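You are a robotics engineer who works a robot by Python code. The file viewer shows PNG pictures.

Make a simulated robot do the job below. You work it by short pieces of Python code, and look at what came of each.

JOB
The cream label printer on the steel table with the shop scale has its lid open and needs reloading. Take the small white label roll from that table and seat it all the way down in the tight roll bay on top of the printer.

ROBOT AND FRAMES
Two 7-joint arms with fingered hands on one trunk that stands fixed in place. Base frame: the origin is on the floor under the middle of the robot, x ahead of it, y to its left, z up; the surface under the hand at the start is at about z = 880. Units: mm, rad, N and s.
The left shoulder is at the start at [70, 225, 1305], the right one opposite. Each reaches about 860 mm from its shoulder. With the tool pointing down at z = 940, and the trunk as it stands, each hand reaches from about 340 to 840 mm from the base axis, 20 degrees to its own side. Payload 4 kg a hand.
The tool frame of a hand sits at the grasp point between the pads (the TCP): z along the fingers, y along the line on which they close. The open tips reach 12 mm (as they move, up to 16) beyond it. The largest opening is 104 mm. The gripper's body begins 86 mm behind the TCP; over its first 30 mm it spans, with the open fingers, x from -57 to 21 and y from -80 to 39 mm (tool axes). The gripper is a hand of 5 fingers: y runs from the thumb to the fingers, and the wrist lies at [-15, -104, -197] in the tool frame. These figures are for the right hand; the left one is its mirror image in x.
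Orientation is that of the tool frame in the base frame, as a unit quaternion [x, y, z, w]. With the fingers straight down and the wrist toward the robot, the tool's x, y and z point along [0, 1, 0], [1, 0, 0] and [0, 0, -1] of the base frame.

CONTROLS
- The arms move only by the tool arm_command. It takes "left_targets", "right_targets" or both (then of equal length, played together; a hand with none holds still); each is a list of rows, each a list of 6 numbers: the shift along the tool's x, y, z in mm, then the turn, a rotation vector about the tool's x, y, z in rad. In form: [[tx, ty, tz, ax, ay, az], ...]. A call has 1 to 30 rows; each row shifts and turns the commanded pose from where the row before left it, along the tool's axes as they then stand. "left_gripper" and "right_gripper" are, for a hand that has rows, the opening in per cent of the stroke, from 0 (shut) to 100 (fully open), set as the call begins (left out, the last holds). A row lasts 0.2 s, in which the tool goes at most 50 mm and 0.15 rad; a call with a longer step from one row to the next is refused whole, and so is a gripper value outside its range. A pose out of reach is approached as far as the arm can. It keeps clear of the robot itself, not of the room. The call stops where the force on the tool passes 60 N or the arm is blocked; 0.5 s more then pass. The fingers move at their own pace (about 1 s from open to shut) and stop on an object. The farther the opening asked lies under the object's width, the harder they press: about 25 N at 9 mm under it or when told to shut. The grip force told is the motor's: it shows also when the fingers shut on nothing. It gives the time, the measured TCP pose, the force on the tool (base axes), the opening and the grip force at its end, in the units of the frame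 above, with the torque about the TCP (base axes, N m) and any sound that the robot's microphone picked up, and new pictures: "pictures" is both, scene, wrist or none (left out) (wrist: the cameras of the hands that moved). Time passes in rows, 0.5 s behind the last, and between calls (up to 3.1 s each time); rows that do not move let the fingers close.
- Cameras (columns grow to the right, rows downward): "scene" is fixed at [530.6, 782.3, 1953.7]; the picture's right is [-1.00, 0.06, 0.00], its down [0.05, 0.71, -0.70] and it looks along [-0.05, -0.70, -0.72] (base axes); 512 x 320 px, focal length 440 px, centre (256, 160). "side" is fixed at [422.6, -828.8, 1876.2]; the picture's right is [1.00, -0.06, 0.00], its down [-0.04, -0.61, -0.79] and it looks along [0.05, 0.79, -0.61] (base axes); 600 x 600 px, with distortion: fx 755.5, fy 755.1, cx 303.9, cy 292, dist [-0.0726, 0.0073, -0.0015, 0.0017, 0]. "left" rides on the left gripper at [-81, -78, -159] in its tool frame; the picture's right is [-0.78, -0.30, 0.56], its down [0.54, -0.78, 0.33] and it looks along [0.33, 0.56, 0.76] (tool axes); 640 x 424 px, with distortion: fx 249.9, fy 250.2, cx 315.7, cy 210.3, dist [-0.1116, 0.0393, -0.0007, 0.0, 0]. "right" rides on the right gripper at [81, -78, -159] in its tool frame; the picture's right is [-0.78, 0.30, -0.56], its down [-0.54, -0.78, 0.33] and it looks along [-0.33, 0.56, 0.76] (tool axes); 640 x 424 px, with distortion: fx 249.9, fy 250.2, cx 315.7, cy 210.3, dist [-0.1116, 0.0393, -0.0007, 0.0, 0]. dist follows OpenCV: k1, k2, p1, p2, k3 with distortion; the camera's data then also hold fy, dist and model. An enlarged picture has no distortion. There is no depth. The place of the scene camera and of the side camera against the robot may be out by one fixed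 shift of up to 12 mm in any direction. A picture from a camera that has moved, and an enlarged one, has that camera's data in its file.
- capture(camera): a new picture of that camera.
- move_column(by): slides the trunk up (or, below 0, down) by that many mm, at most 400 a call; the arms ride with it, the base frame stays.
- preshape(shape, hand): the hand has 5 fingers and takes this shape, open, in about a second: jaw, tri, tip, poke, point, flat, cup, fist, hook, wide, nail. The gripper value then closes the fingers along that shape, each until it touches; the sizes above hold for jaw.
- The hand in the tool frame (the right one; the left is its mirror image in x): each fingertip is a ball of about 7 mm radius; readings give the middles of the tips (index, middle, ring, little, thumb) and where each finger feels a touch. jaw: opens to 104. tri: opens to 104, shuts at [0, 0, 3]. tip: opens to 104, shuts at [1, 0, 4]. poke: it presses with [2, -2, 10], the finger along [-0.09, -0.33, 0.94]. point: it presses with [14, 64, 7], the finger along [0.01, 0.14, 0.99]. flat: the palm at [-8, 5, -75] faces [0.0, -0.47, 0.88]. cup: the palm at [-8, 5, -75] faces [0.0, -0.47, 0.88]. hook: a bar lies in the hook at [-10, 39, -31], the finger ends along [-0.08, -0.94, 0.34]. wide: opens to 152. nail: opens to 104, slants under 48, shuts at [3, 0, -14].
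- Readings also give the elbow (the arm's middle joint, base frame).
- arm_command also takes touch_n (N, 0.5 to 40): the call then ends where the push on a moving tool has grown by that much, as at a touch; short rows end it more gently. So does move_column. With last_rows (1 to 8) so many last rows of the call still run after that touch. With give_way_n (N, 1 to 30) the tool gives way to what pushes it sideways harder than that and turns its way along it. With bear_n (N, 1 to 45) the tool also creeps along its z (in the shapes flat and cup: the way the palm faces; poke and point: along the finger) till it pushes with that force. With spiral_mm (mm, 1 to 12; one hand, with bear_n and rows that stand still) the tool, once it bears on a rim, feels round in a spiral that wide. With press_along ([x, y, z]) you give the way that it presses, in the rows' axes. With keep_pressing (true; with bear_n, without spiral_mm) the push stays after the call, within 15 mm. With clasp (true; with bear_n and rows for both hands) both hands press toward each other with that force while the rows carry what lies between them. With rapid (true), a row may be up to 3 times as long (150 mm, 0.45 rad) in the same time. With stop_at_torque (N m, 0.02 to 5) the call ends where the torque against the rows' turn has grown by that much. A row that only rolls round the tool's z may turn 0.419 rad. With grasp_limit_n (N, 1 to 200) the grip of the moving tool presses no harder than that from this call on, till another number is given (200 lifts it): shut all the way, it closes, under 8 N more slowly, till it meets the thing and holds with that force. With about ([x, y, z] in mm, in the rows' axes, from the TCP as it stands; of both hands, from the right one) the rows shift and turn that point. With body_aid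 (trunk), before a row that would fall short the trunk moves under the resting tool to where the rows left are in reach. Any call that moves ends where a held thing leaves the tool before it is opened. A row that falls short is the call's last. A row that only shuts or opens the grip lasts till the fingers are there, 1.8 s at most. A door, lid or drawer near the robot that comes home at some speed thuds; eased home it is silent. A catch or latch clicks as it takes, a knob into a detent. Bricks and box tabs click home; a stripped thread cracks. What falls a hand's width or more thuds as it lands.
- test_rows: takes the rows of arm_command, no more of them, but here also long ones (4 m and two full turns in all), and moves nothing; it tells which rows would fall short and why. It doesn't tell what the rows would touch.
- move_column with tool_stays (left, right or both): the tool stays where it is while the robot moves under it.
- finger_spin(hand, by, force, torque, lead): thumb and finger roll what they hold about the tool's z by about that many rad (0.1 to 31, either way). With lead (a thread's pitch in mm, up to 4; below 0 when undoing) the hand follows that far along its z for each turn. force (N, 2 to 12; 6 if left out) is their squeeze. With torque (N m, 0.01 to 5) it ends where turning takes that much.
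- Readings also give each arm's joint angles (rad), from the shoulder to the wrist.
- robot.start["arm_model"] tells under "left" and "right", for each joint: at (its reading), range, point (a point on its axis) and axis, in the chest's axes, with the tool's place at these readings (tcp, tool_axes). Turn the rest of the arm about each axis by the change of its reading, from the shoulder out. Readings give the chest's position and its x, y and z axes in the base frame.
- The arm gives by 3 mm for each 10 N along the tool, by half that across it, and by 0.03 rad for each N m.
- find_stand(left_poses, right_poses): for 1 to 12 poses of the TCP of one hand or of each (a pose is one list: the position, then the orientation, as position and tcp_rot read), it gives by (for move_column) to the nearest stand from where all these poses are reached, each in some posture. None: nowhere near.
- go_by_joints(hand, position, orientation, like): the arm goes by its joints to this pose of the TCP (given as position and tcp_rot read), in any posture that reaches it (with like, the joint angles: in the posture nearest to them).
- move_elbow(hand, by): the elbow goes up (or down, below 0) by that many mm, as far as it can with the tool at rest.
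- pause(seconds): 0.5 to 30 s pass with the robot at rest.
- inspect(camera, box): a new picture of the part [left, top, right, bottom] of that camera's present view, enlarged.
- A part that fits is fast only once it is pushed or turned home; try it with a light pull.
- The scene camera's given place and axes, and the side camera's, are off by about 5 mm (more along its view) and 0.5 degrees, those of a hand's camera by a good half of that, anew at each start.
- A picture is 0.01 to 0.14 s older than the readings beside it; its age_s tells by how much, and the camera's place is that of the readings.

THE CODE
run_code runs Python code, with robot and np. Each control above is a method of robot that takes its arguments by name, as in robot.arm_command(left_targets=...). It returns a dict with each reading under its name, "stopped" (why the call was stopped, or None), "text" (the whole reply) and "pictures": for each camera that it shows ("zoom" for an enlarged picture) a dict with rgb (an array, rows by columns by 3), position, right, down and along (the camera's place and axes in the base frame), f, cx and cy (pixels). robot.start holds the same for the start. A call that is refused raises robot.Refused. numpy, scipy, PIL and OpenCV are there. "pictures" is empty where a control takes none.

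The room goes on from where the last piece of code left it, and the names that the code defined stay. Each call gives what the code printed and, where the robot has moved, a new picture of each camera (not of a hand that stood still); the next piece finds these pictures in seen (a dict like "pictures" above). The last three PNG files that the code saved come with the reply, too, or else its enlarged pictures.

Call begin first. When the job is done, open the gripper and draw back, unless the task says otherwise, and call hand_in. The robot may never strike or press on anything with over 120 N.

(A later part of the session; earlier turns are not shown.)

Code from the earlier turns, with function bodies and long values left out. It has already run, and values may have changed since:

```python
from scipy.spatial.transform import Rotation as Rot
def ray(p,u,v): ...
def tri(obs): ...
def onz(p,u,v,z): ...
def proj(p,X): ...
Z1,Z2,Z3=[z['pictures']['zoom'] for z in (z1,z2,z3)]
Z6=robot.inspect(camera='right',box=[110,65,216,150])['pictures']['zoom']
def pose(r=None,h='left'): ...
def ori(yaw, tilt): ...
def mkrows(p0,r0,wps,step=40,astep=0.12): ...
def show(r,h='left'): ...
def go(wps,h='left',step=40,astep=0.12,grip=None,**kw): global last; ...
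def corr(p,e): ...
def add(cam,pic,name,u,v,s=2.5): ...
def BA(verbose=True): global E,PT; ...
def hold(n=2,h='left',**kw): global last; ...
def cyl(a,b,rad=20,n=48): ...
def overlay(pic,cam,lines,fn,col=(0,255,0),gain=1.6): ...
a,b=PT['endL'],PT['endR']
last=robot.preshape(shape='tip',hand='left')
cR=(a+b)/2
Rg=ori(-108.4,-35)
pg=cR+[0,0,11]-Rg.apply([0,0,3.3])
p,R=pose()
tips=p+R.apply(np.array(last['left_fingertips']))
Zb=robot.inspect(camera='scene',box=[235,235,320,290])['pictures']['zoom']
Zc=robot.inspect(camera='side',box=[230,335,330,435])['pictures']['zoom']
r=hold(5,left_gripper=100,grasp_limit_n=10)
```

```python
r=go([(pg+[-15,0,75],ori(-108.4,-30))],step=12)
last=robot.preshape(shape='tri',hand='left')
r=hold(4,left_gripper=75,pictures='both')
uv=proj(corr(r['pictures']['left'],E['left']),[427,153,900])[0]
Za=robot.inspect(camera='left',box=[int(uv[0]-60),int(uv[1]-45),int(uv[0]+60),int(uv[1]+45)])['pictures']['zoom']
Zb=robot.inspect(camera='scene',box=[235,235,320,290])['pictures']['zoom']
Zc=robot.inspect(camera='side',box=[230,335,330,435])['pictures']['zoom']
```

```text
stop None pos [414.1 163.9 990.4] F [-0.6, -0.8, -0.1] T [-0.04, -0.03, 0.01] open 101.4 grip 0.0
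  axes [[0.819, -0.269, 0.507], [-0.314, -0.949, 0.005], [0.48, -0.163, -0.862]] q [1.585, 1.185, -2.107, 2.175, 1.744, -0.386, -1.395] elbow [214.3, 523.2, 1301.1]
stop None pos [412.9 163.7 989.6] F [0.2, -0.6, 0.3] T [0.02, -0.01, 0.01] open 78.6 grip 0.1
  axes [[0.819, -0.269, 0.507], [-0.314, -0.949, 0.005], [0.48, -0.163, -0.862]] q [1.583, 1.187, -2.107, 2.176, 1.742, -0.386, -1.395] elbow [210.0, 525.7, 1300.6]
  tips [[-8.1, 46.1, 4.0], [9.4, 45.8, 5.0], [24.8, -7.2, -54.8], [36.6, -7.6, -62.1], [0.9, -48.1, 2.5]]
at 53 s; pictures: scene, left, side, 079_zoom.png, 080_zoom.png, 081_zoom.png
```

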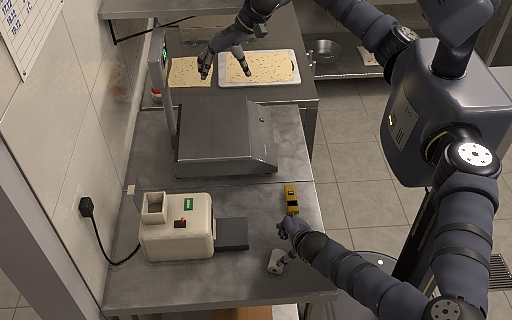

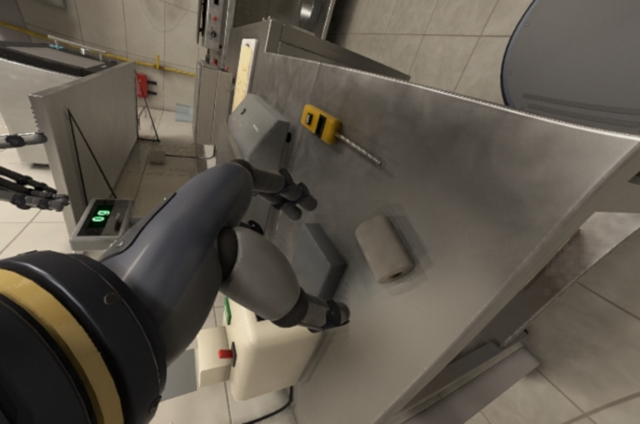

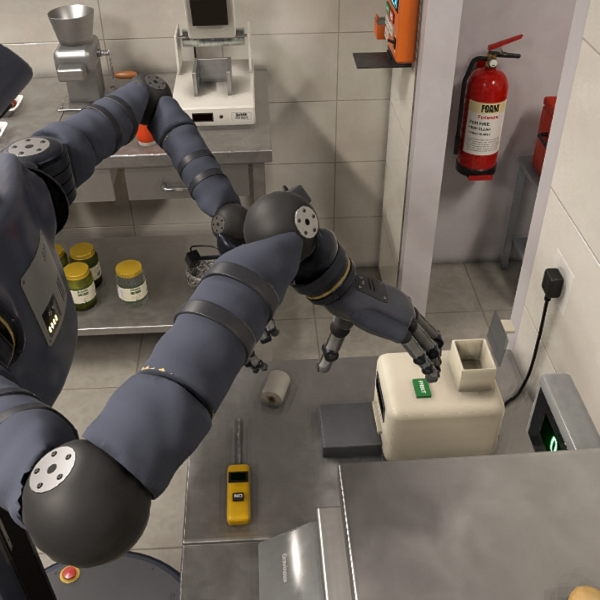

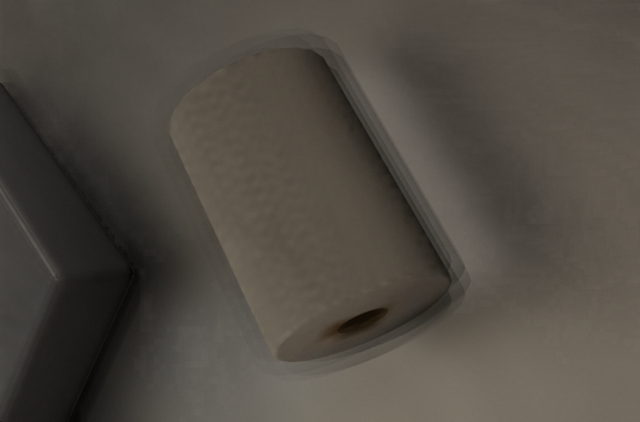

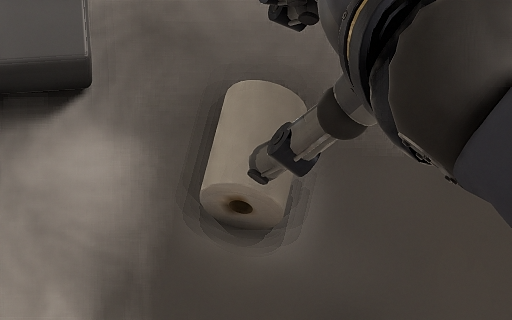

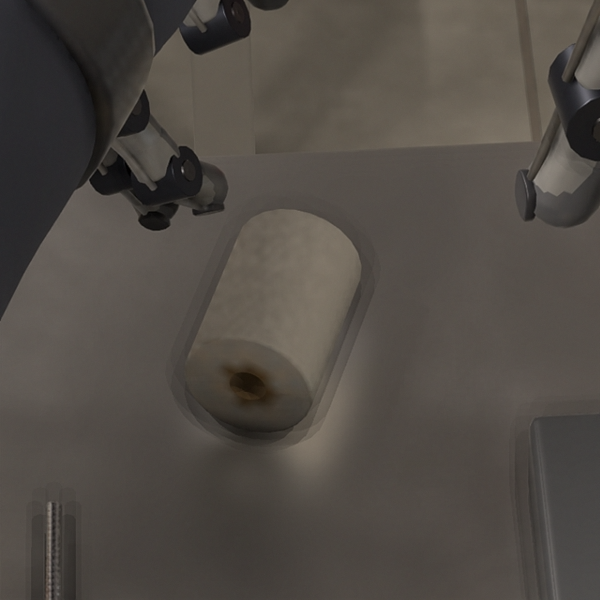

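```python
a,e=tri([(corr(Za,E['left']),362,321),(corr(Zb,E['scene']),240,207)]);print(a,e)
a=onz(corr(Zb,E['scene']),240,207,902)*0.5+a*0.5
b=onz(corr(Zc,E['side']),247,386,901.7)
yaw=np.degrees(np.arctan2(*(b-a)[1::-1]));print(a,b,np.linalg.norm(a-b),yaw)
cR=(a+b)/2;cR[2]=901.5
Rg=ori(yaw,-30);hd=Rot.from_euler('z',yaw+90,degrees=True).apply([1,0,0])
pg=cR+[0,0,12]-2.3*hd+Rg.apply([0,0.8,0])
r=go([(pg+[0,0,35],Rg)],step=15)
r=go([(pg,Rg)],step=6,touch_n=3)
r=hold(3,left_gripper=63,pictures='both')
print(pg,r.get('left_touch'))
p,R=pose();tips=p+R.apply(np.array(last['left_fingertips']));print(tips)
Za=robot.inspect(camera='left',box=[240,160,400,340])['pictures']['zoom']
Zb=robot.inspect(camera='scene',box=[235,235,320,290])['pictures']['zoom']
Zc=robot.inspect(camera='side',box=[230,335,330,435])['pictures']['zoom']
for pic,cam,fn in ((Za,'left','o1.png'),(Zb,'scene','o2.png'),(Zc,'side','o3.png')): overlay(pic,cam,cyl(a,b),fn)
```

```text
[436.07 178.98 901.92] [0.6, 0.6]
[436.09 179.36 901.96] [417.51 124.85 901.7 ] 57.581480817802806 -108.82323672605492
stop None pos [426.1 151.6 949.2] F [0.2, -0.1, -0.4] T [-0.01, -0.01, 0.05] open 78.6 grip 0.1
  axes [[0.821, -0.283, 0.496], [-0.324, -0.946, -0.002], [0.47, -0.159, -0.869]] q [1.484, 1.079, -2.101, 2.072, 1.73, -0.319, -1.415] elbow [238.6, 508.5, 1285.8]
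stop None pos [423.  153.1 911.7] F [0.1, 1.1, 0.0] T [0.0, 0.02, 0.0] open 78.6 grip 0.1
  axes [[0.821, -0.281, 0.497], [-0.322, -0.947, -0.004], [0.472, -0.157, -0.868]] q [1.414, 1.042, -2.128, 2.012, 1.754, -0.248, -1.489] elbow [246.3, 499.5, 1268.8]
stop None pos [423.2 153.  911.9] F [-0.5, 0.0, -1.3] T [0.02, -0.01, 0.01] open 64.8 grip 0.1
  axes [[0.821, -0.281, 0.497], [-0.322, -0.947, -0.004], [0.472, -0.157, -0.868]] q [1.414, 1.042, -2.128, 2.012, 1.752, -0.248, -1.489] elbow [246.3, 499.5, 1268.8]
  tips [[-9.2, 40.2, 4.1], [9.7, 38.7, 4.1], [24.8, -7.2, -54.8], [36.1, -7.8, -62.3], [-0.1, -39.6, 3.4]]
[424.37 152.09 913.5 ] None
[[404.65 116.88 903.61]
 [420.65 112.99 913.01]
 [420.02 161.43 971.81]
 [425.95 160.   983.93]
 [437.46 189.99 909.06]]
at 56 s; pictures: scene, left, side, o1.png, o2.png, o3.png
```

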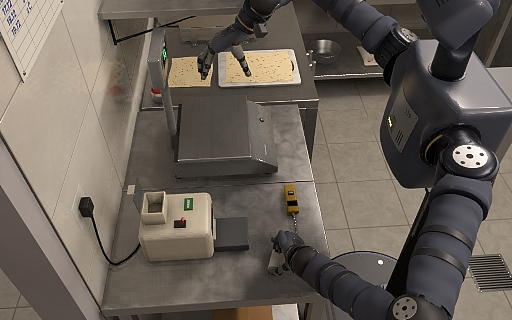

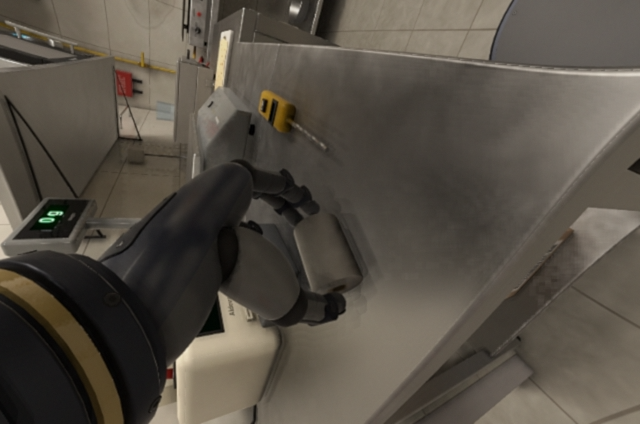

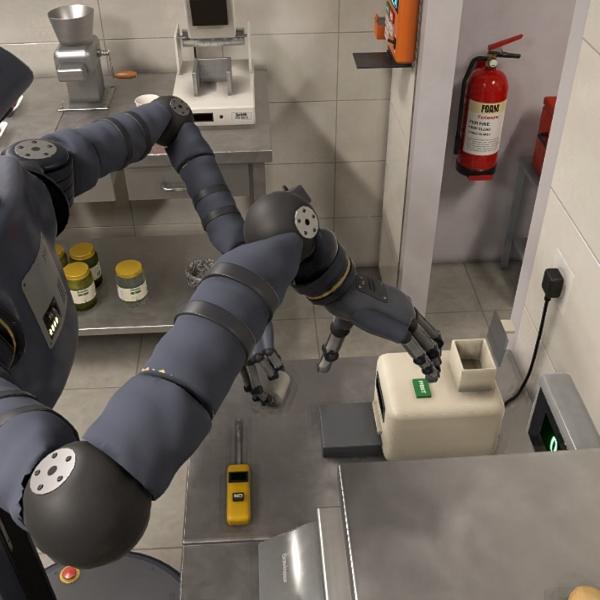

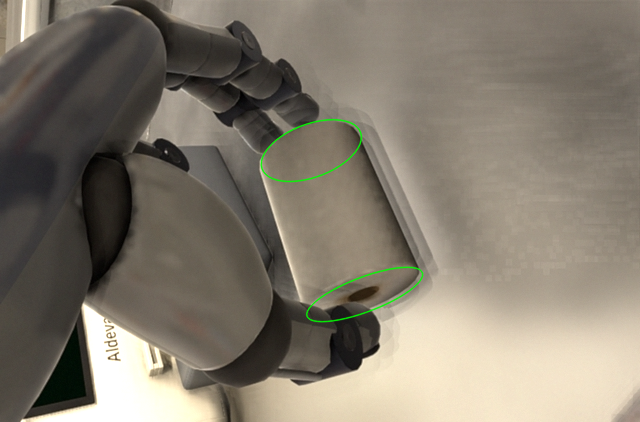

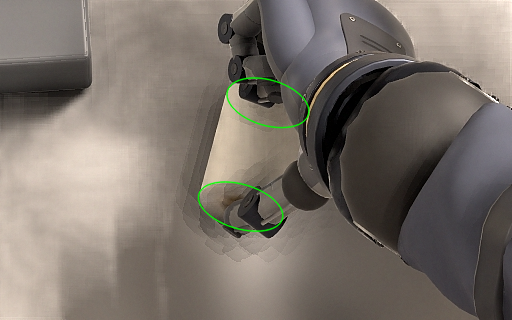

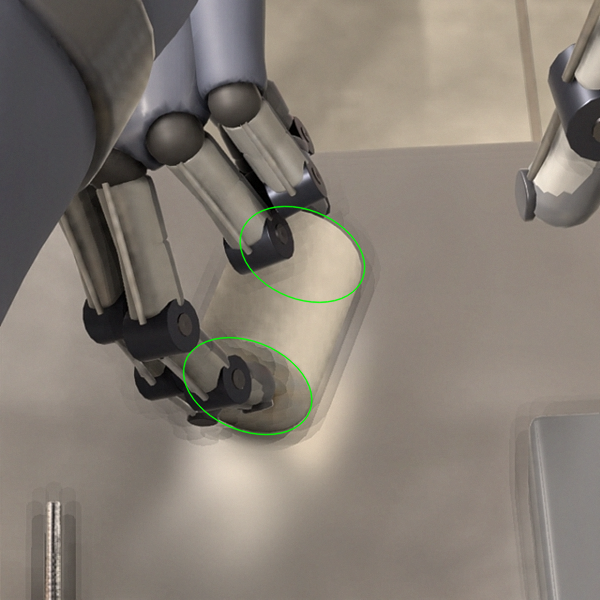

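```python
def nudge(d,rot=None,h='left',step=10,**kw):
    global last
    p,R=pose(last,h)
    R1=R if rot is None else rot*R
    last=robot.arm_command(**{h+'_targets':mkrows(p,R,[(p+np.array(d,float),R1)],step)},**kw);show(last,h);return last
r=nudge([1.0,-0.6,1.5])
r=hold(3,left_gripper=0,grasp_limit_n=7,pictures='both')
print(r.get('left_touch'))
p,R=pose();tips=p+R.apply(np.array(last['left_fingertips']));print(tips)
Za=robot.inspect(camera='left',box=[240,160,400,340])['pictures']['zoom']
Zb=robot.inspect(camera='scene',box=[235,235,320,290])['pictures']['zoom']
Zc=robot.inspect(camera='side',box=[230,335,330,435])['pictures']['zoom']
for pic,cam,fn in ((Za,'left','o1.png'),(Zb,'scene','o2.png'),(Zc,'side','o3.png')): overlay(pic,cam,cyl(a,b),fn)
```

```text
stop None pos [423.9 153.3 914.6] F [0.4, 0.7, -0.4] T [0.0, 0.0, -0.03] open 64.9 grip 0.0
  axes [[0.821, -0.281, 0.497], [-0.322, -0.947, -0.004], [0.472, -0.157, -0.868]] q [1.417, 1.044, -2.122, 2.014, 1.758, -0.255, -1.489] elbow [247.0, 499.8, 1266.9]
stop None pos [423.9 153.3 914.4] F [-0.4, -0.6, 0.1] T [0.0, -0.01, 0.01] open 51.3 grip 7.3
  axes [[0.821, -0.281, 0.497], [-0.322, -0.947, -0.004], [0.472, -0.157, -0.868]] q [1.415, 1.044, -2.122, 2.012, 1.758, -0.253, -1.489] elbow [247.2, 501.6, 1263.9]
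  tips [[-9.2, 33.6, 3.8], [9.0, 33.0, 3.9], [25.3, -7.4, -60.8], [36.1, -6.8, -66.4], [0.3, -34.8, 2.9]]
[[-8.8, 27.8, 3.9], [9.0, 27.6, 3.5], None, None, [0.6, -28.6, 2.7]]
[[407.33 123.48 906.39]
 [422.51 118.91 915.36]
 [418.36 162.72 979.76]
 [424.39 159.99 989.99]
 [436.71 185.71 912.17]]
at 58 s; pictures: scene, left, side, o1.png, o2.png, o3.png
```

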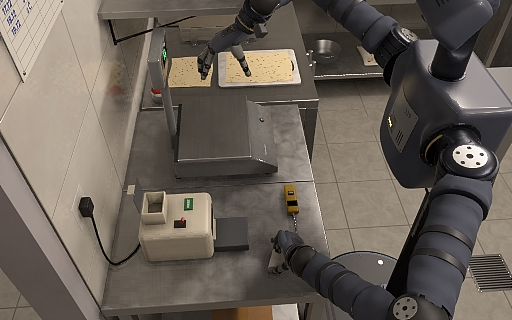

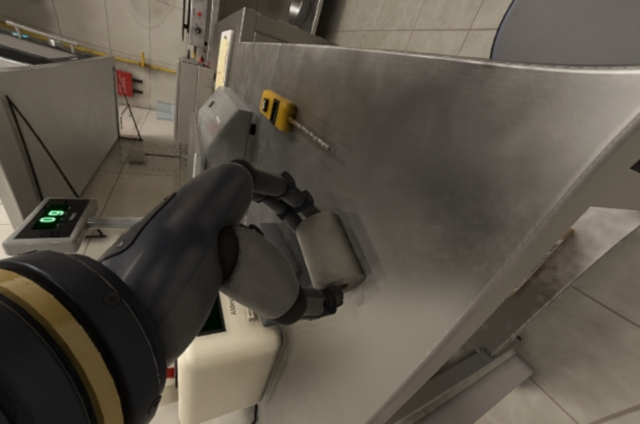

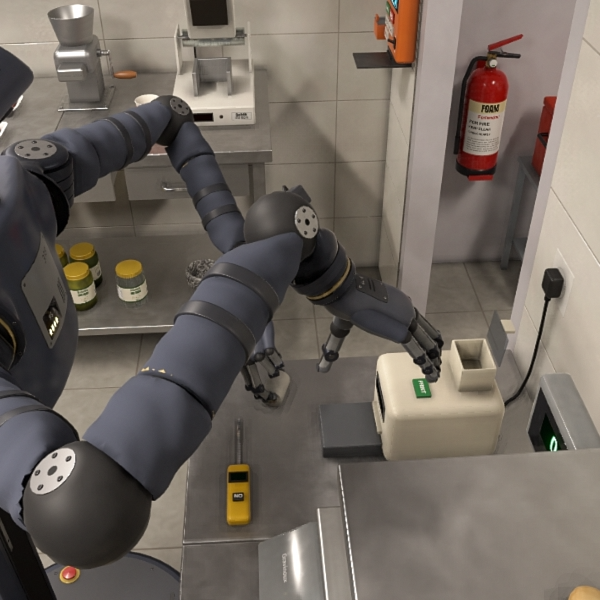

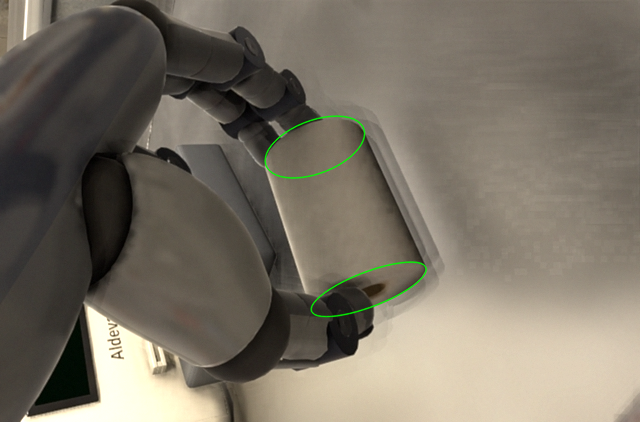

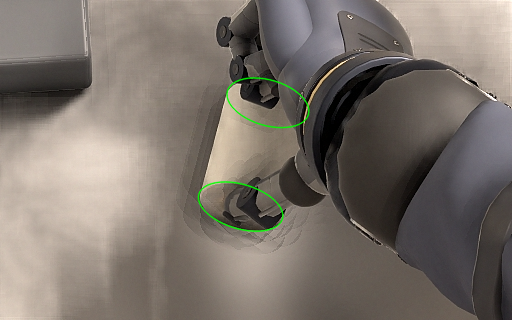

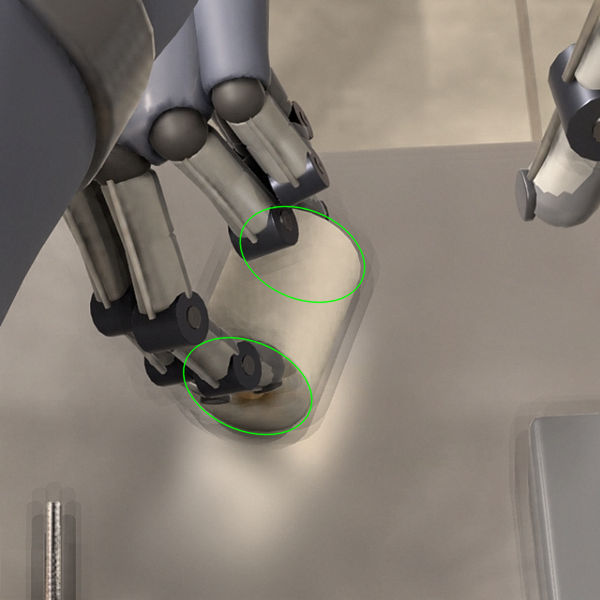

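```python
p,R=pose();aT=R.inv().apply(a-p);bT=R.inv().apply(b-p);print(aT,bT)
r=nudge([0,0,24],step=6)
print(r.get('left_touch'))
Rb=ori(-89.75,-30)
r=go([([450,140,1130],Rg),([690,52,1130],Rb)],step=25,pictures='both')
print(r.get('left_touch'))
def bayrect(z=None,inset=0):
    Q=np.array([PT[k] for k in ('nearR','farR','farL','nearL','nearR')]);c=Q[:4].mean(0)
    Q=Q-inset*np.sign(Q-c)*[1,1,0]
    if z is not None:Q[:,2]=z
    return Q
def look(boxes={'left':[230,150,450,350],'scene':[125,165,215,235],'side':[420,300,520,400]},draw=True):
    out={}
    p,R=pose()
    for i,(cam,bx) in enumerate(boxes.items()):
        out[cam]=robot.inspect(camera=cam,box=bx)['pictures']['zoom']
        overlay(out[cam],cam,(cyl(p+R.apply(aT),p+R.apply(bT))+[bayrect()]) if draw else [],'o%d.png'%i,gain=1.25)
    print('roll ends',p+R.apply(aT),p+R.apply(bT))
    return out
L=look()
```

```text
[ -3.5  -28.54  12.47] [-3.56 29.04 12.46]
stop None pos [423.9 152.8 937.5] F [-0.8, 0.2, -0.2] T [0.02, -0.01, 0.03] open 51.5 grip 7.2
  axes [[0.821, -0.281, 0.497], [-0.322, -0.947, -0.004], [0.472, -0.157, -0.868]] q [1.475, 1.075, -2.117, 2.065, 1.728, -0.298, -1.426] elbow [238.3, 505.5, 1278.6]
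[[-9.4, 27.3, 3.9], [7.9, 26.9, 4.9], None, None, [-0.6, -29.3, 3.0]]
stop None pos [ 688.6   52.4 1132.3] F [0.5, 0.4, -0.2] T [-0.03, 0.02, -0.03] open 51.5 grip 7.0
  axes [[0.865, 0.003, 0.502], [0.001, -1.0, 0.004], [0.502, -0.003, -0.865]] q [1.744, 0.469, -1.855, 1.279, 2.042, -0.637, -1.124] elbow [369.2, 357.6, 1353.1]
[[-8.8, 27.8, 4.1], [8.9, 27.5, 4.2], None, None, [-0.3, -30.2, 2.6]]
roll ends [ 691.81   80.89 1119.64] [ 691.8    23.31 1119.86]
at 64 s; pictures: scene, left, side, o0.png, o1.png, o2.png
```

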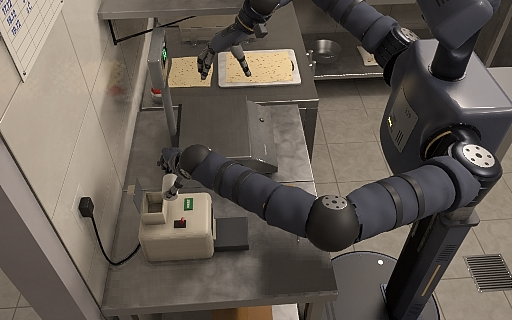

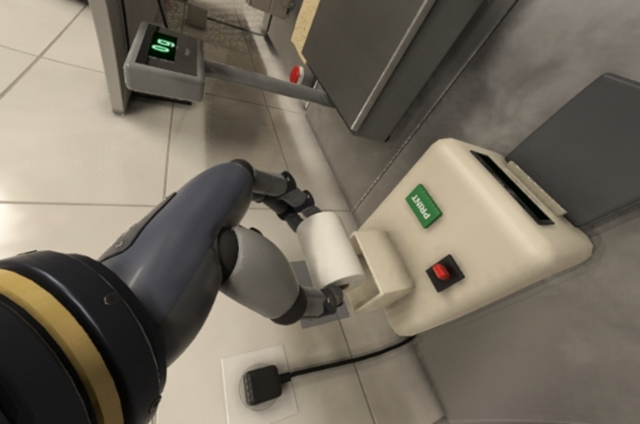

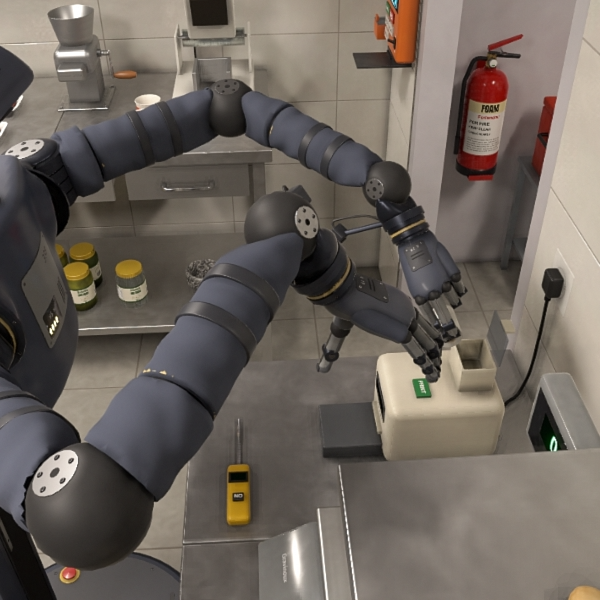

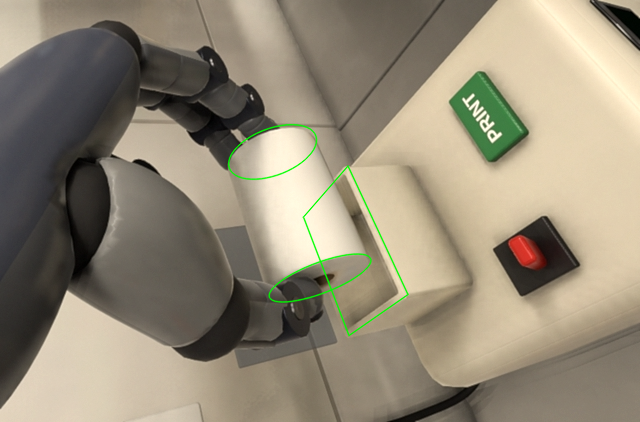

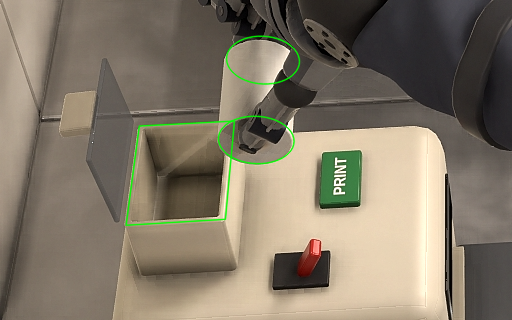

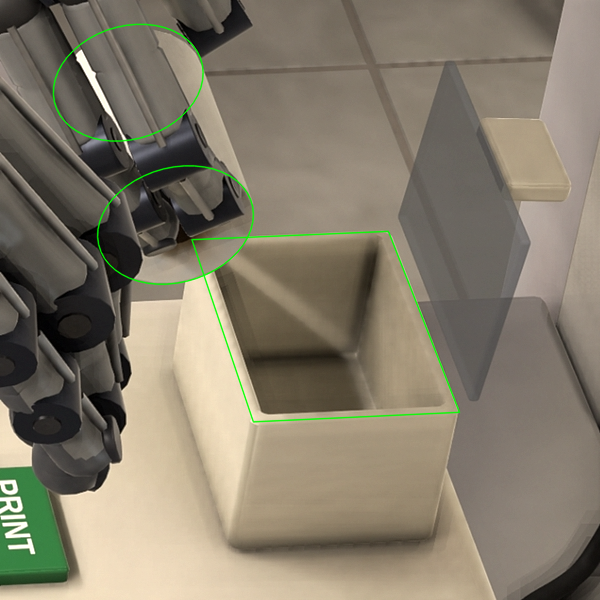

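```python
cB=bayrect()[:4].mean(0);print(cB)
cT=(aT+bT)/2
def rollc():
    p,R=pose();return p+R.apply(cT)
tgt=lambda z:np.array([cB[0],cB[1],z])-Rb.apply(cT)
r=go([(tgt(1112),Rb)],step=10,touch_n=4)
r=go([(tgt(1086),Rb)],step=6,touch_n=3,pictures='both')
print(rollc(),r.get('left_touch'))
L=look({'left':[250,160,420,340],'scene':[120,165,200,230],'side':[425,305,525,405]})
```

```text
[ 744.7    49.6  1058.27]
stop None pos [ 742.6   50.3 1124.6] F [0.7, -0.1, -0.9] T [0.0, -0.03, 0.0] open 51.5 grip 7.2
  axes [[0.866, 0.003, 0.5], [0.004, -1.0, -0.001], [0.5, 0.003, -0.866]] q [1.66, 0.319, -1.773, 0.929, 2.154, -0.757, -1.346] elbow [390.6, 312.2, 1325.7]
stop None pos [ 742.1   48.9 1098.5] F [0.0, -0.3, -0.1] T [-0.04, 0.02, -0.03] open 51.5 grip 7.0
  axes [[0.866, 0.003, 0.5], [0.004, -1.0, -0.001], [0.5, 0.003, -0.866]] q [1.611, 0.321, -1.766, 0.93, 2.129, -0.721, -1.358] elbow [389.4, 310.6, 1311.9]
[ 745.28   48.68 1085.94] [[-9.5, 27.5, 4.1], [8.6, 27.4, 3.5], None, None, [-0.7, -30.0, 3.5]]
roll ends [ 745.18   77.47 1085.98] [ 745.38   19.89 1085.9 ]
at 68 s; pictures: scene, left, side, o0.png, o1.png, o2.png
```

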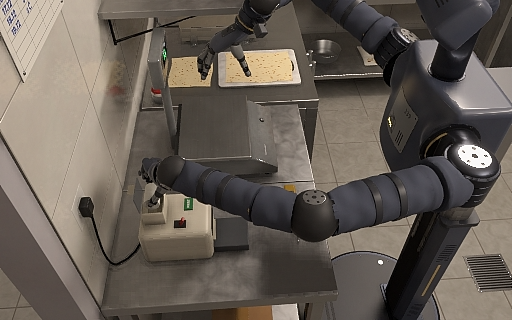

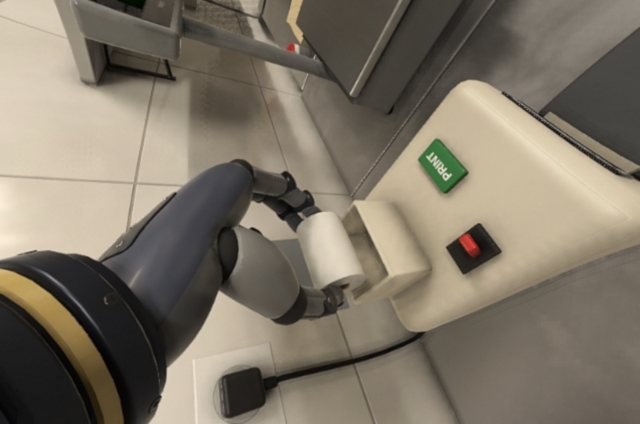

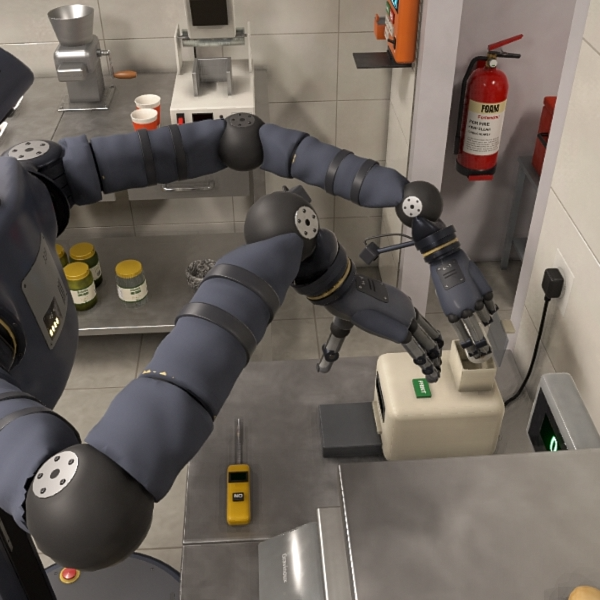

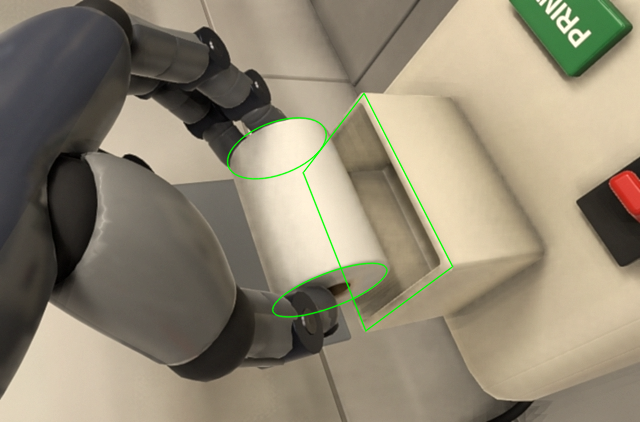

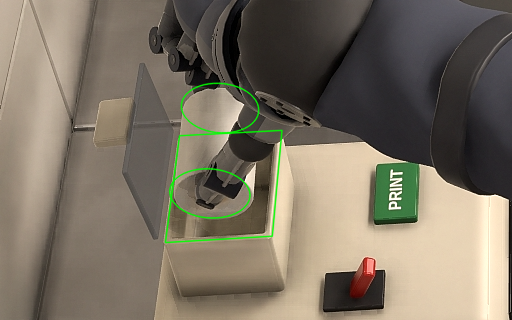

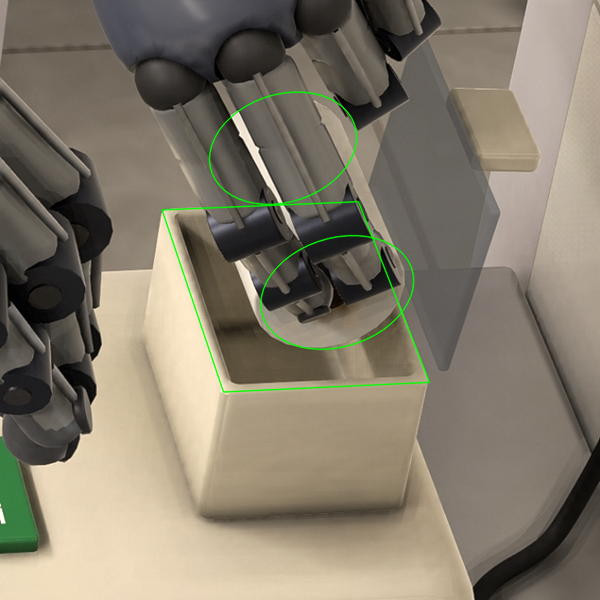

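```python
r=nudge([0.6,0.8,0])
r=nudge([0,0,-14],step=2,touch_n=2,pictures='both')
print(rollc(),r.get('left_touch'))
L=look({'left':[270,170,420,330],'scene':[120,170,200,230],'side':[425,305,525,405]},draw=False)
```

```text
stop None pos [ 742.3   49.3 1098. ] F [0.9, -1.3, 0.1] T [0.01, 0.0, 0.02] open 51.5 grip 6.2
  axes [[0.866, 0.004, 0.5], [0.004, -1.0, 0.001], [0.5, 0.001, -0.866]] q [1.609, 0.319, -1.765, 0.927, 2.131, -0.724, -1.361] elbow [389.4, 310.6, 1311.9]
stop None pos [ 741.9   49.5 1084.2] F [1.0, 1.0, -0.3] T [0.02, -0.03, 0.03] open 51.5 grip 7.1
  axes [[0.866, 0.004, 0.5], [0.004, -1.0, 0.001], [0.5, 0.001, -0.866]] q [1.583, 0.318, -1.758, 0.922, 2.121, -0.709, -1.372] elbow [393.3, 310.6, 1306.1]
[ 745.08   49.25 1071.64] [[-8.7, 28.5, 4.4], [7.7, 27.3, 3.9], None, None, [-1.5, -29.5, 3.1]]
roll ends [ 745.     78.04 1071.63] [ 745.16   20.46 1071.66]
at 71 s; pictures: scene, left, side, o0.png, o1.png, o2.png
```

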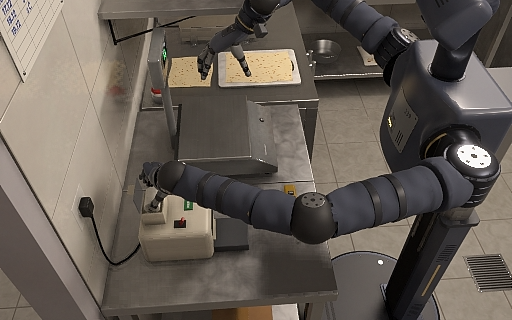

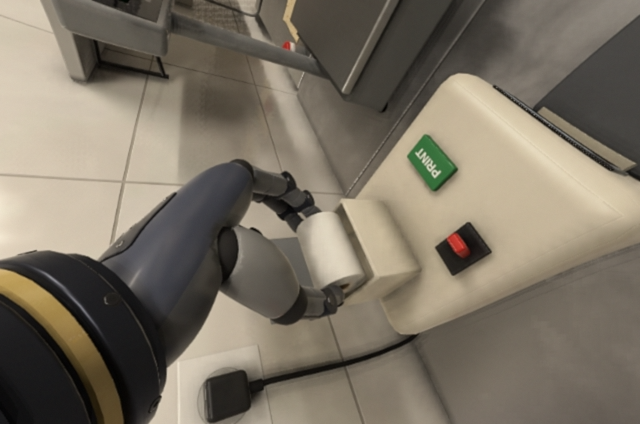

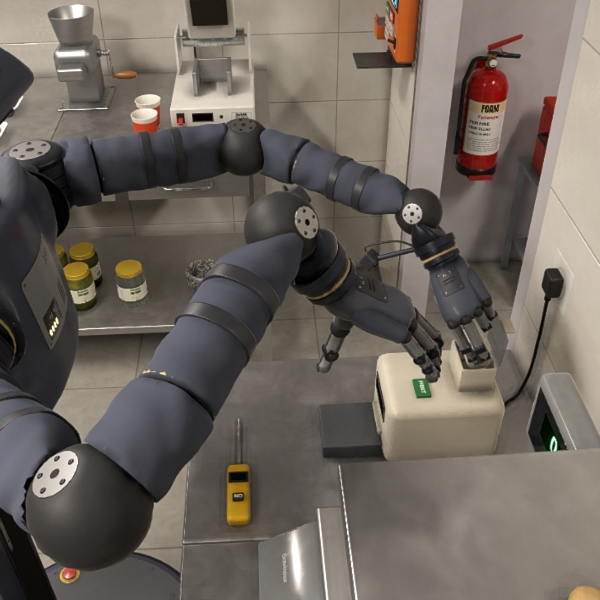

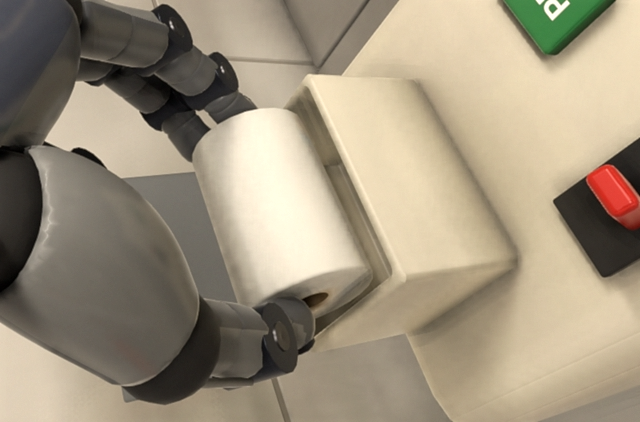

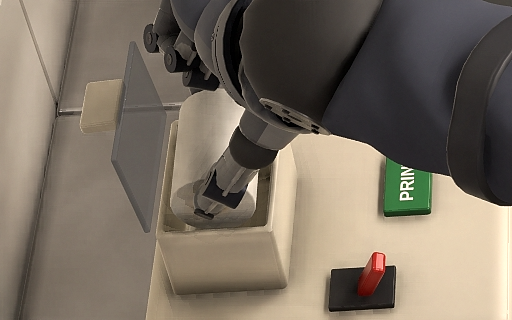

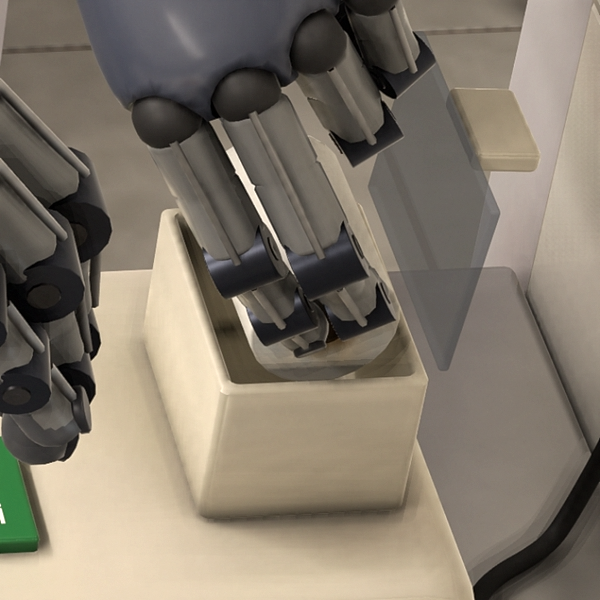

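```python
r=nudge([0,0,-9.5],step=1.2,touch_n=2,pictures='both')
print(rollc(),r.get('left_touch'))
p,R=pose();print(p+R.apply(np.array(last['left_fingertips'])))
L=look({'left':[270,170,420,330],'scene':[120,170,200,230],'side':[425,305,525,405]},draw=False)
```

```text
stop None pos [ 742.    49.2 1074.9] F [-0.4, 0.4, 0.1] T [0.03, -0.01, 0.04] open 51.2 grip 7.0
  axes [[0.866, 0.004, 0.5], [0.004, -1.0, 0.001], [0.5, 0.001, -0.866]] q [1.564, 0.316, -1.754, 0.916, 2.114, -0.7, -1.381] elbow [390.0, 312.5, 1296.0]
[ 745.18   48.95 1062.34] [[-8.6, 28.3, 4.4], [9.4, 27.2, 4.5], None, None, [-0.4, -30.5, 2.4]]
[[ 736.06   15.57 1067.04]
 [ 751.05   17.64 1075.47]
 [ 731.01   53.73 1144.66]
 [ 739.12   54.97 1154.2 ]
 [ 743.35   84.   1072.49]]
roll ends [ 745.1    77.74 1062.33] [ 745.26   20.16 1062.36]
at 73 s; pictures: scene, left, side, o0.png, o1.png, o2.png
```

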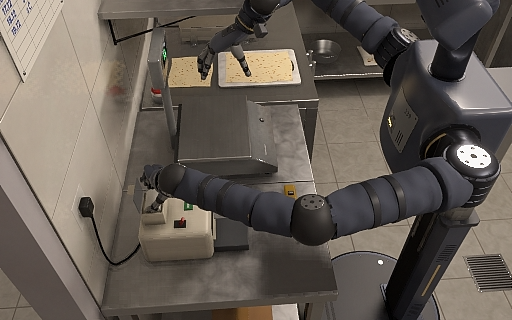

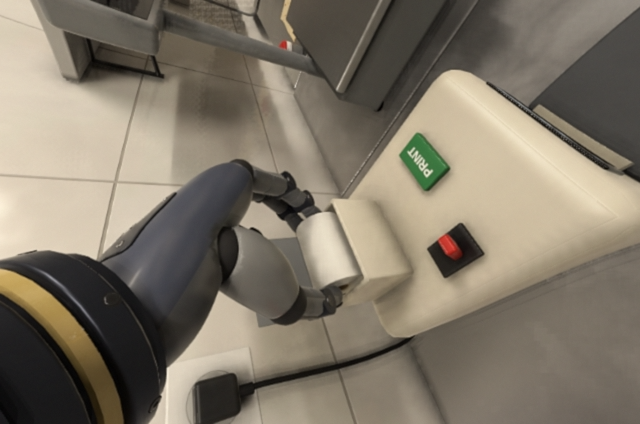

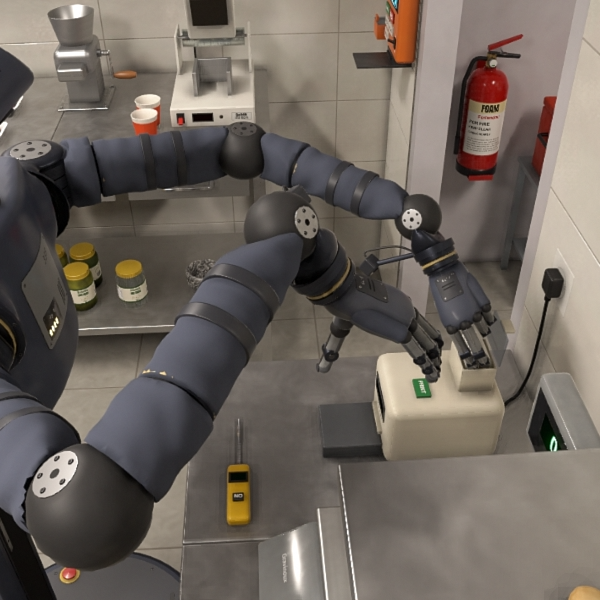

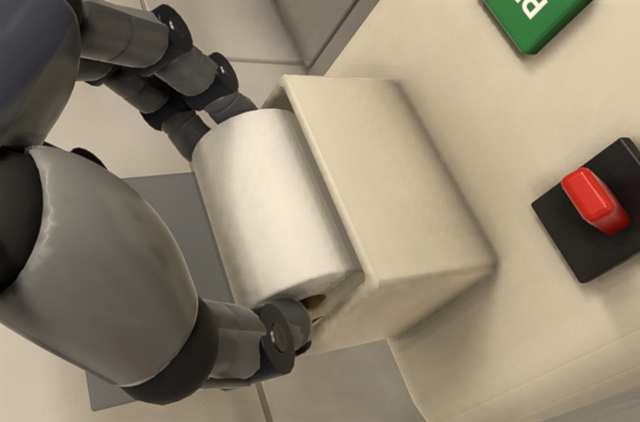

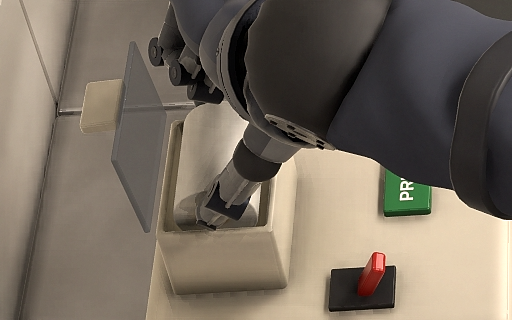

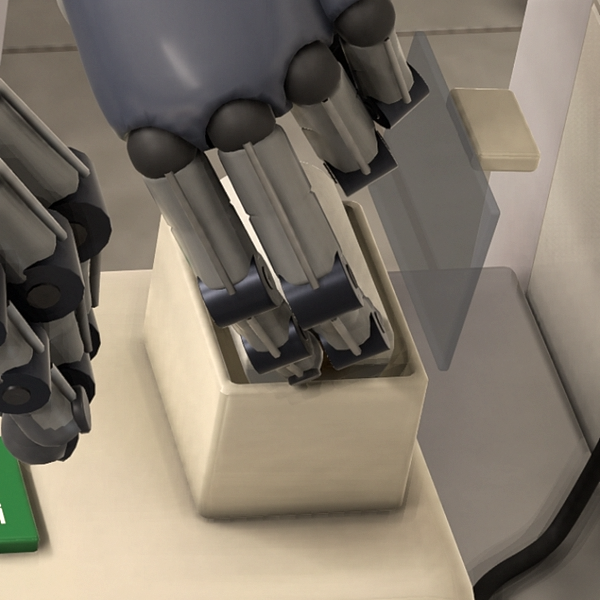

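```python
r=hold(4,left_gripper=70)
print(r['text'][:900])
r=nudge([-12,0,60],step=8,touch_n=4,pictures='both')
L=look({'left':[290,170,440,330],'scene':[120,175,200,235],'side':[425,305,525,405]},draw=False)
```

```text
stop None pos [ 741.9   49.  1075.2] F [0.1, -0.4, 0.0] T [-0.01, 0.02, -0.04] open 72.2 grip 0.1
  axes [[0.866, 0.004, 0.5], [0.004, -1.0, 0.001], [0.5, 0.001, -0.866]] q [1.566, 0.316, -1.754, 0.916, 2.114, -0.7, -1.381] elbow [390.0, 312.5, 1296.0]
  tips [[-9.2, 42.9, 4.7], [7.8, 44.1, 3.8], [24.8, -6.8, -55.7], [36.2, -8.8, -62.0], [-0.5, -43.3, 2.8]]
t: 74.5
left_position: [741.9, 49.0, 1075.2]
left_tcp_rot: [0.966, 0.002, 0.259, 0.0]
left_ft_force: [0.1, -0.4, 0.0]
left_mean force: [0.15, 0.04, -0.14]
left_ft_torque: [-0.01, 0.02, -0.04]
left_opening: 72.2
left_grip_force: 0.1
left_shape: tri
left_fingertips: [[-9.2, 42.9, 4.7], [7.8, 44.1, 3.8], [24.8, -6.8, -55.7], [36.2, -8.8, -62.0], [-0.5, -43.3, 2.8]]
left_joint angles: [1.566, 0.316, -1.754, 0.916, 2.114, -0.7, -1.381]
left_elbow: [390.0, 312.5, 1296.0]
right_position: [540.5, -191.0, 1279.2]
right_tcp_rot: [0.708, 0.707, 0.0, 0.0]
right_ft_force: [-0.5, 0.7, 1.3]
right_mean force: [0.03, 0.09, -0.02]
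right_ft_torque: [-0.01, -0.02, -0.01]
right_opening: 103.6
right_grip_force: 0.1
right_shape: jaw
right_fingertips: [[6.2, 58.2, 3.3], [-10.4, 59.9, 4.0], [-28.4, 58.3, 0.0], [-42.8, 57.2, -19.4], [-0.1, -59.1, 2.3]]
right_joint angles: [2.007, 0.866, -1.564, 1.902, -1.749, 1.4
stop None pos [ 729.1   49.8 1134.7] F [1.0, -0.4, -0.4] T [0.0, 0.01, 0.0] open 72.2 grip 0.1
  axes [[0.866, 0.003, 0.5], [0.004, -1.0, -0.001], [0.5, 0.003, -0.866]] q [1.674, 0.363, -1.763, 1.026, 2.091, -0.742, -1.269] elbow [385.5, 322.2, 1336.5]
roll ends [ 732.18   78.37 1122.18] [ 732.38   20.79 1122.1 ]
at 77 s; pictures: scene, left, side, o0.png, o1.png, o2.png
```

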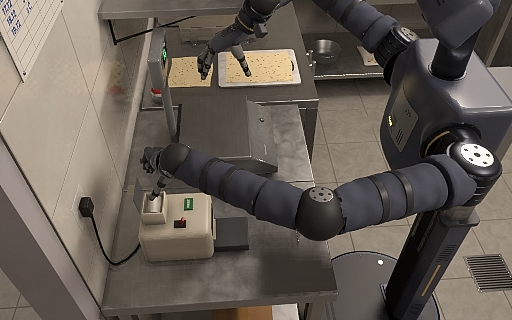

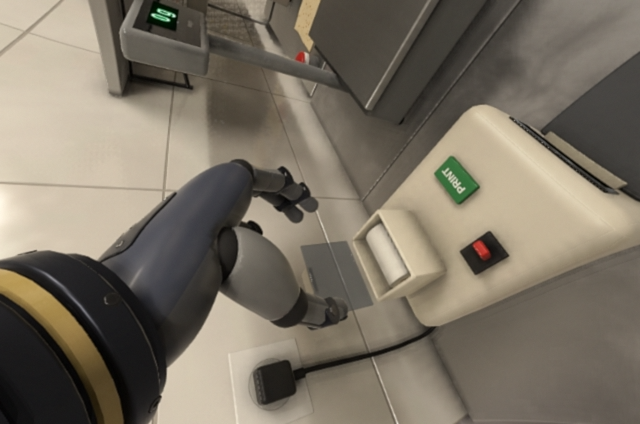

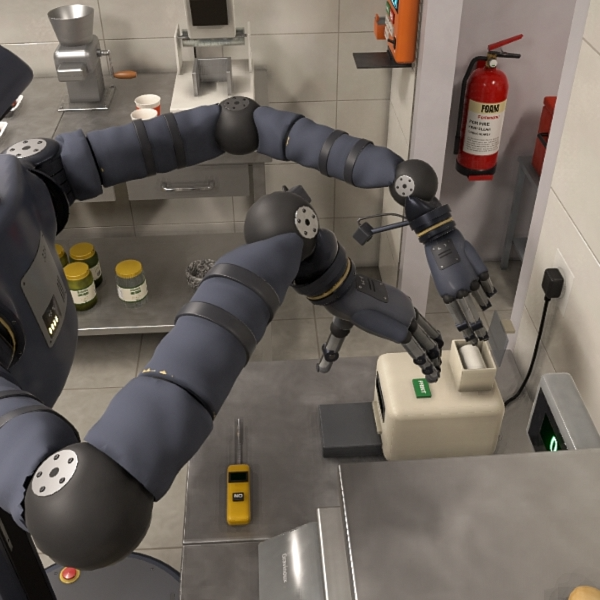

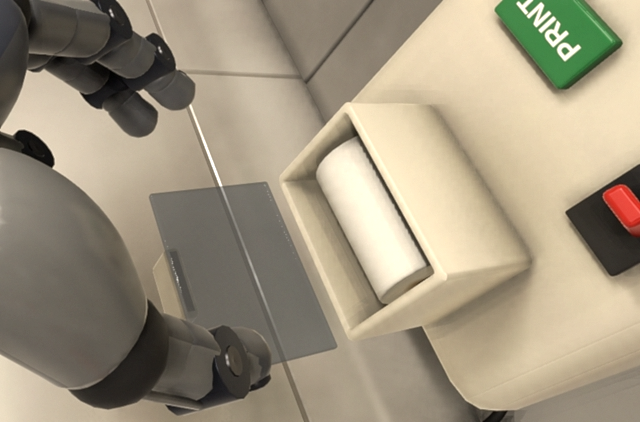

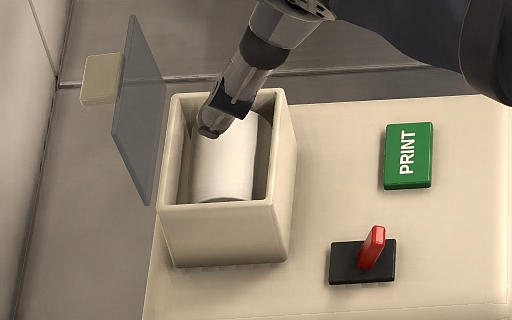

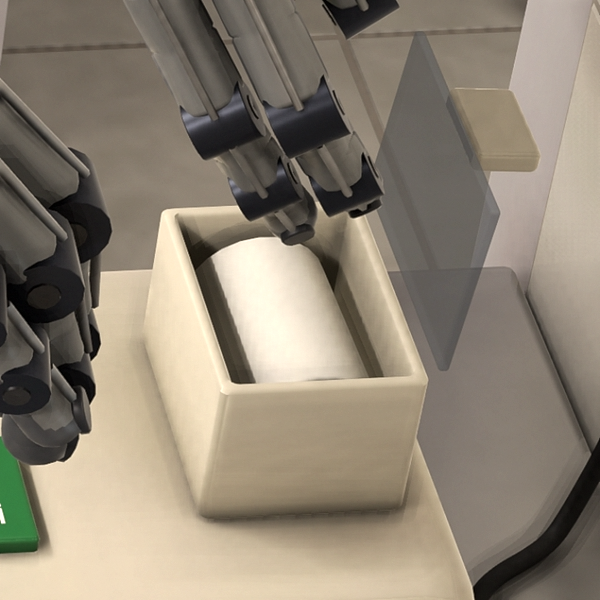

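```python
Lk=L
r=go([([660,80,1190],Rb),([520,200,1230],ori(-50,-10))],step=30,grip=100,pictures='both')
L2={c:robot.inspect(camera=c,box=bx)['pictures']['zoom'] for c,bx in {'scene':[120,175,200,235],'side':[425,305,525,405],'right':[110,65,216,150]}.items()}
# bay floor from the empty-bay pictures
for pic,cam,u,v in ((Z2,'side',345,296),(Z6,'right',273,180)):
    o,d=ray(corr(pic,E[cam]),u,v)
    t=np.linalg.lstsq(d[:2,None],(np.array([768,81.6])-o[:2]),rcond=None)[0][0];print('floor corner',o+t*d)
print('printer top',tri([(corr(Z2,E['side']),243,455),(corr(Z3,E['left']),396,250),(corr(Z6,E['right']),370,375)]))
# fit the roll's end arcs
pts=[(Lk['left'],'left',[(318,168,1),(335,148,1),(355,138,1),(385,296,0),(405,277,0),(425,265,0)]),
     (Lk['side'],'side',[(200,262,0),(225,245,0),(255,237,0)]),(Lk['scene'],'scene',[(200,200,0),(222,196,0),(243,200,0),(262,115,1)])]
def ends(x):
    c=x[:3];u=np.array([np.sin(x[3]),np.cos(x[3])*np.cos(x[4]),np.sin(x[4])]);return c+28.5*u,c-28.5*u
def f(x):
    rings=cyl(*ends(x),rad=19.7,n=720);res=[]
    for pic,cam,ps in pts:
        q=corr(pic,E[cam]);uv=[proj(q,g) for g in rings]
        res+=[np.linalg.norm(uv[k]-[u,v],axis=1).min() for u,v,k in ps]
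    return np.array(res)
from scipy.optimize import minimize
s=minimize(lambda y:(f(y*[1,1,1,.03,.03]+[744.7,49.6,1032,0,0])**2).sum(),np.zeros(5),method='Powell')
x=s.x*[1,1,1,.03,.03]+[744.7,49.6,1032,0,0];print('roll',x[:3],np.degrees(x[3:]),f(x))
for i,c in enumerate(L2): overlay(L2[c],c,cyl(*ends(x),rad=19.7),'o%d.png'%i,gain=1.1)
```

```text
stop None pos [ 521.2  199.6 1229. ] F [0.0, 0.5, -0.8] T [-0.01, 0.03, 0.02] open 98.7 grip 0.0
  axes [[0.752, 0.635, 0.174], [0.644, -0.765, 0.004], [0.136, 0.109, -0.985]] q [2.335, 0.981, -2.135, 1.965, 1.805, -0.862, -0.009] elbow [221.3, 488.2, 1435.4]
floor corner [ 767.73   81.71 1015.28]
floor corner [ 767.62   82.21 1013.96]
printer top (array([ 718.15,   12.84, 1012.91]), [0.8, 0.9, 0.8])
roll [ 745.27   48.75 1035.43] [-2.87 -0.27] [0.83 0.89 1.2  0.02 0.54 1.03 1.54 0.51 1.45 0.91 0.38 2.26 0.74]
at 80 s; pictures: scene, left, side, o0.png, o1.png, o2.png
```

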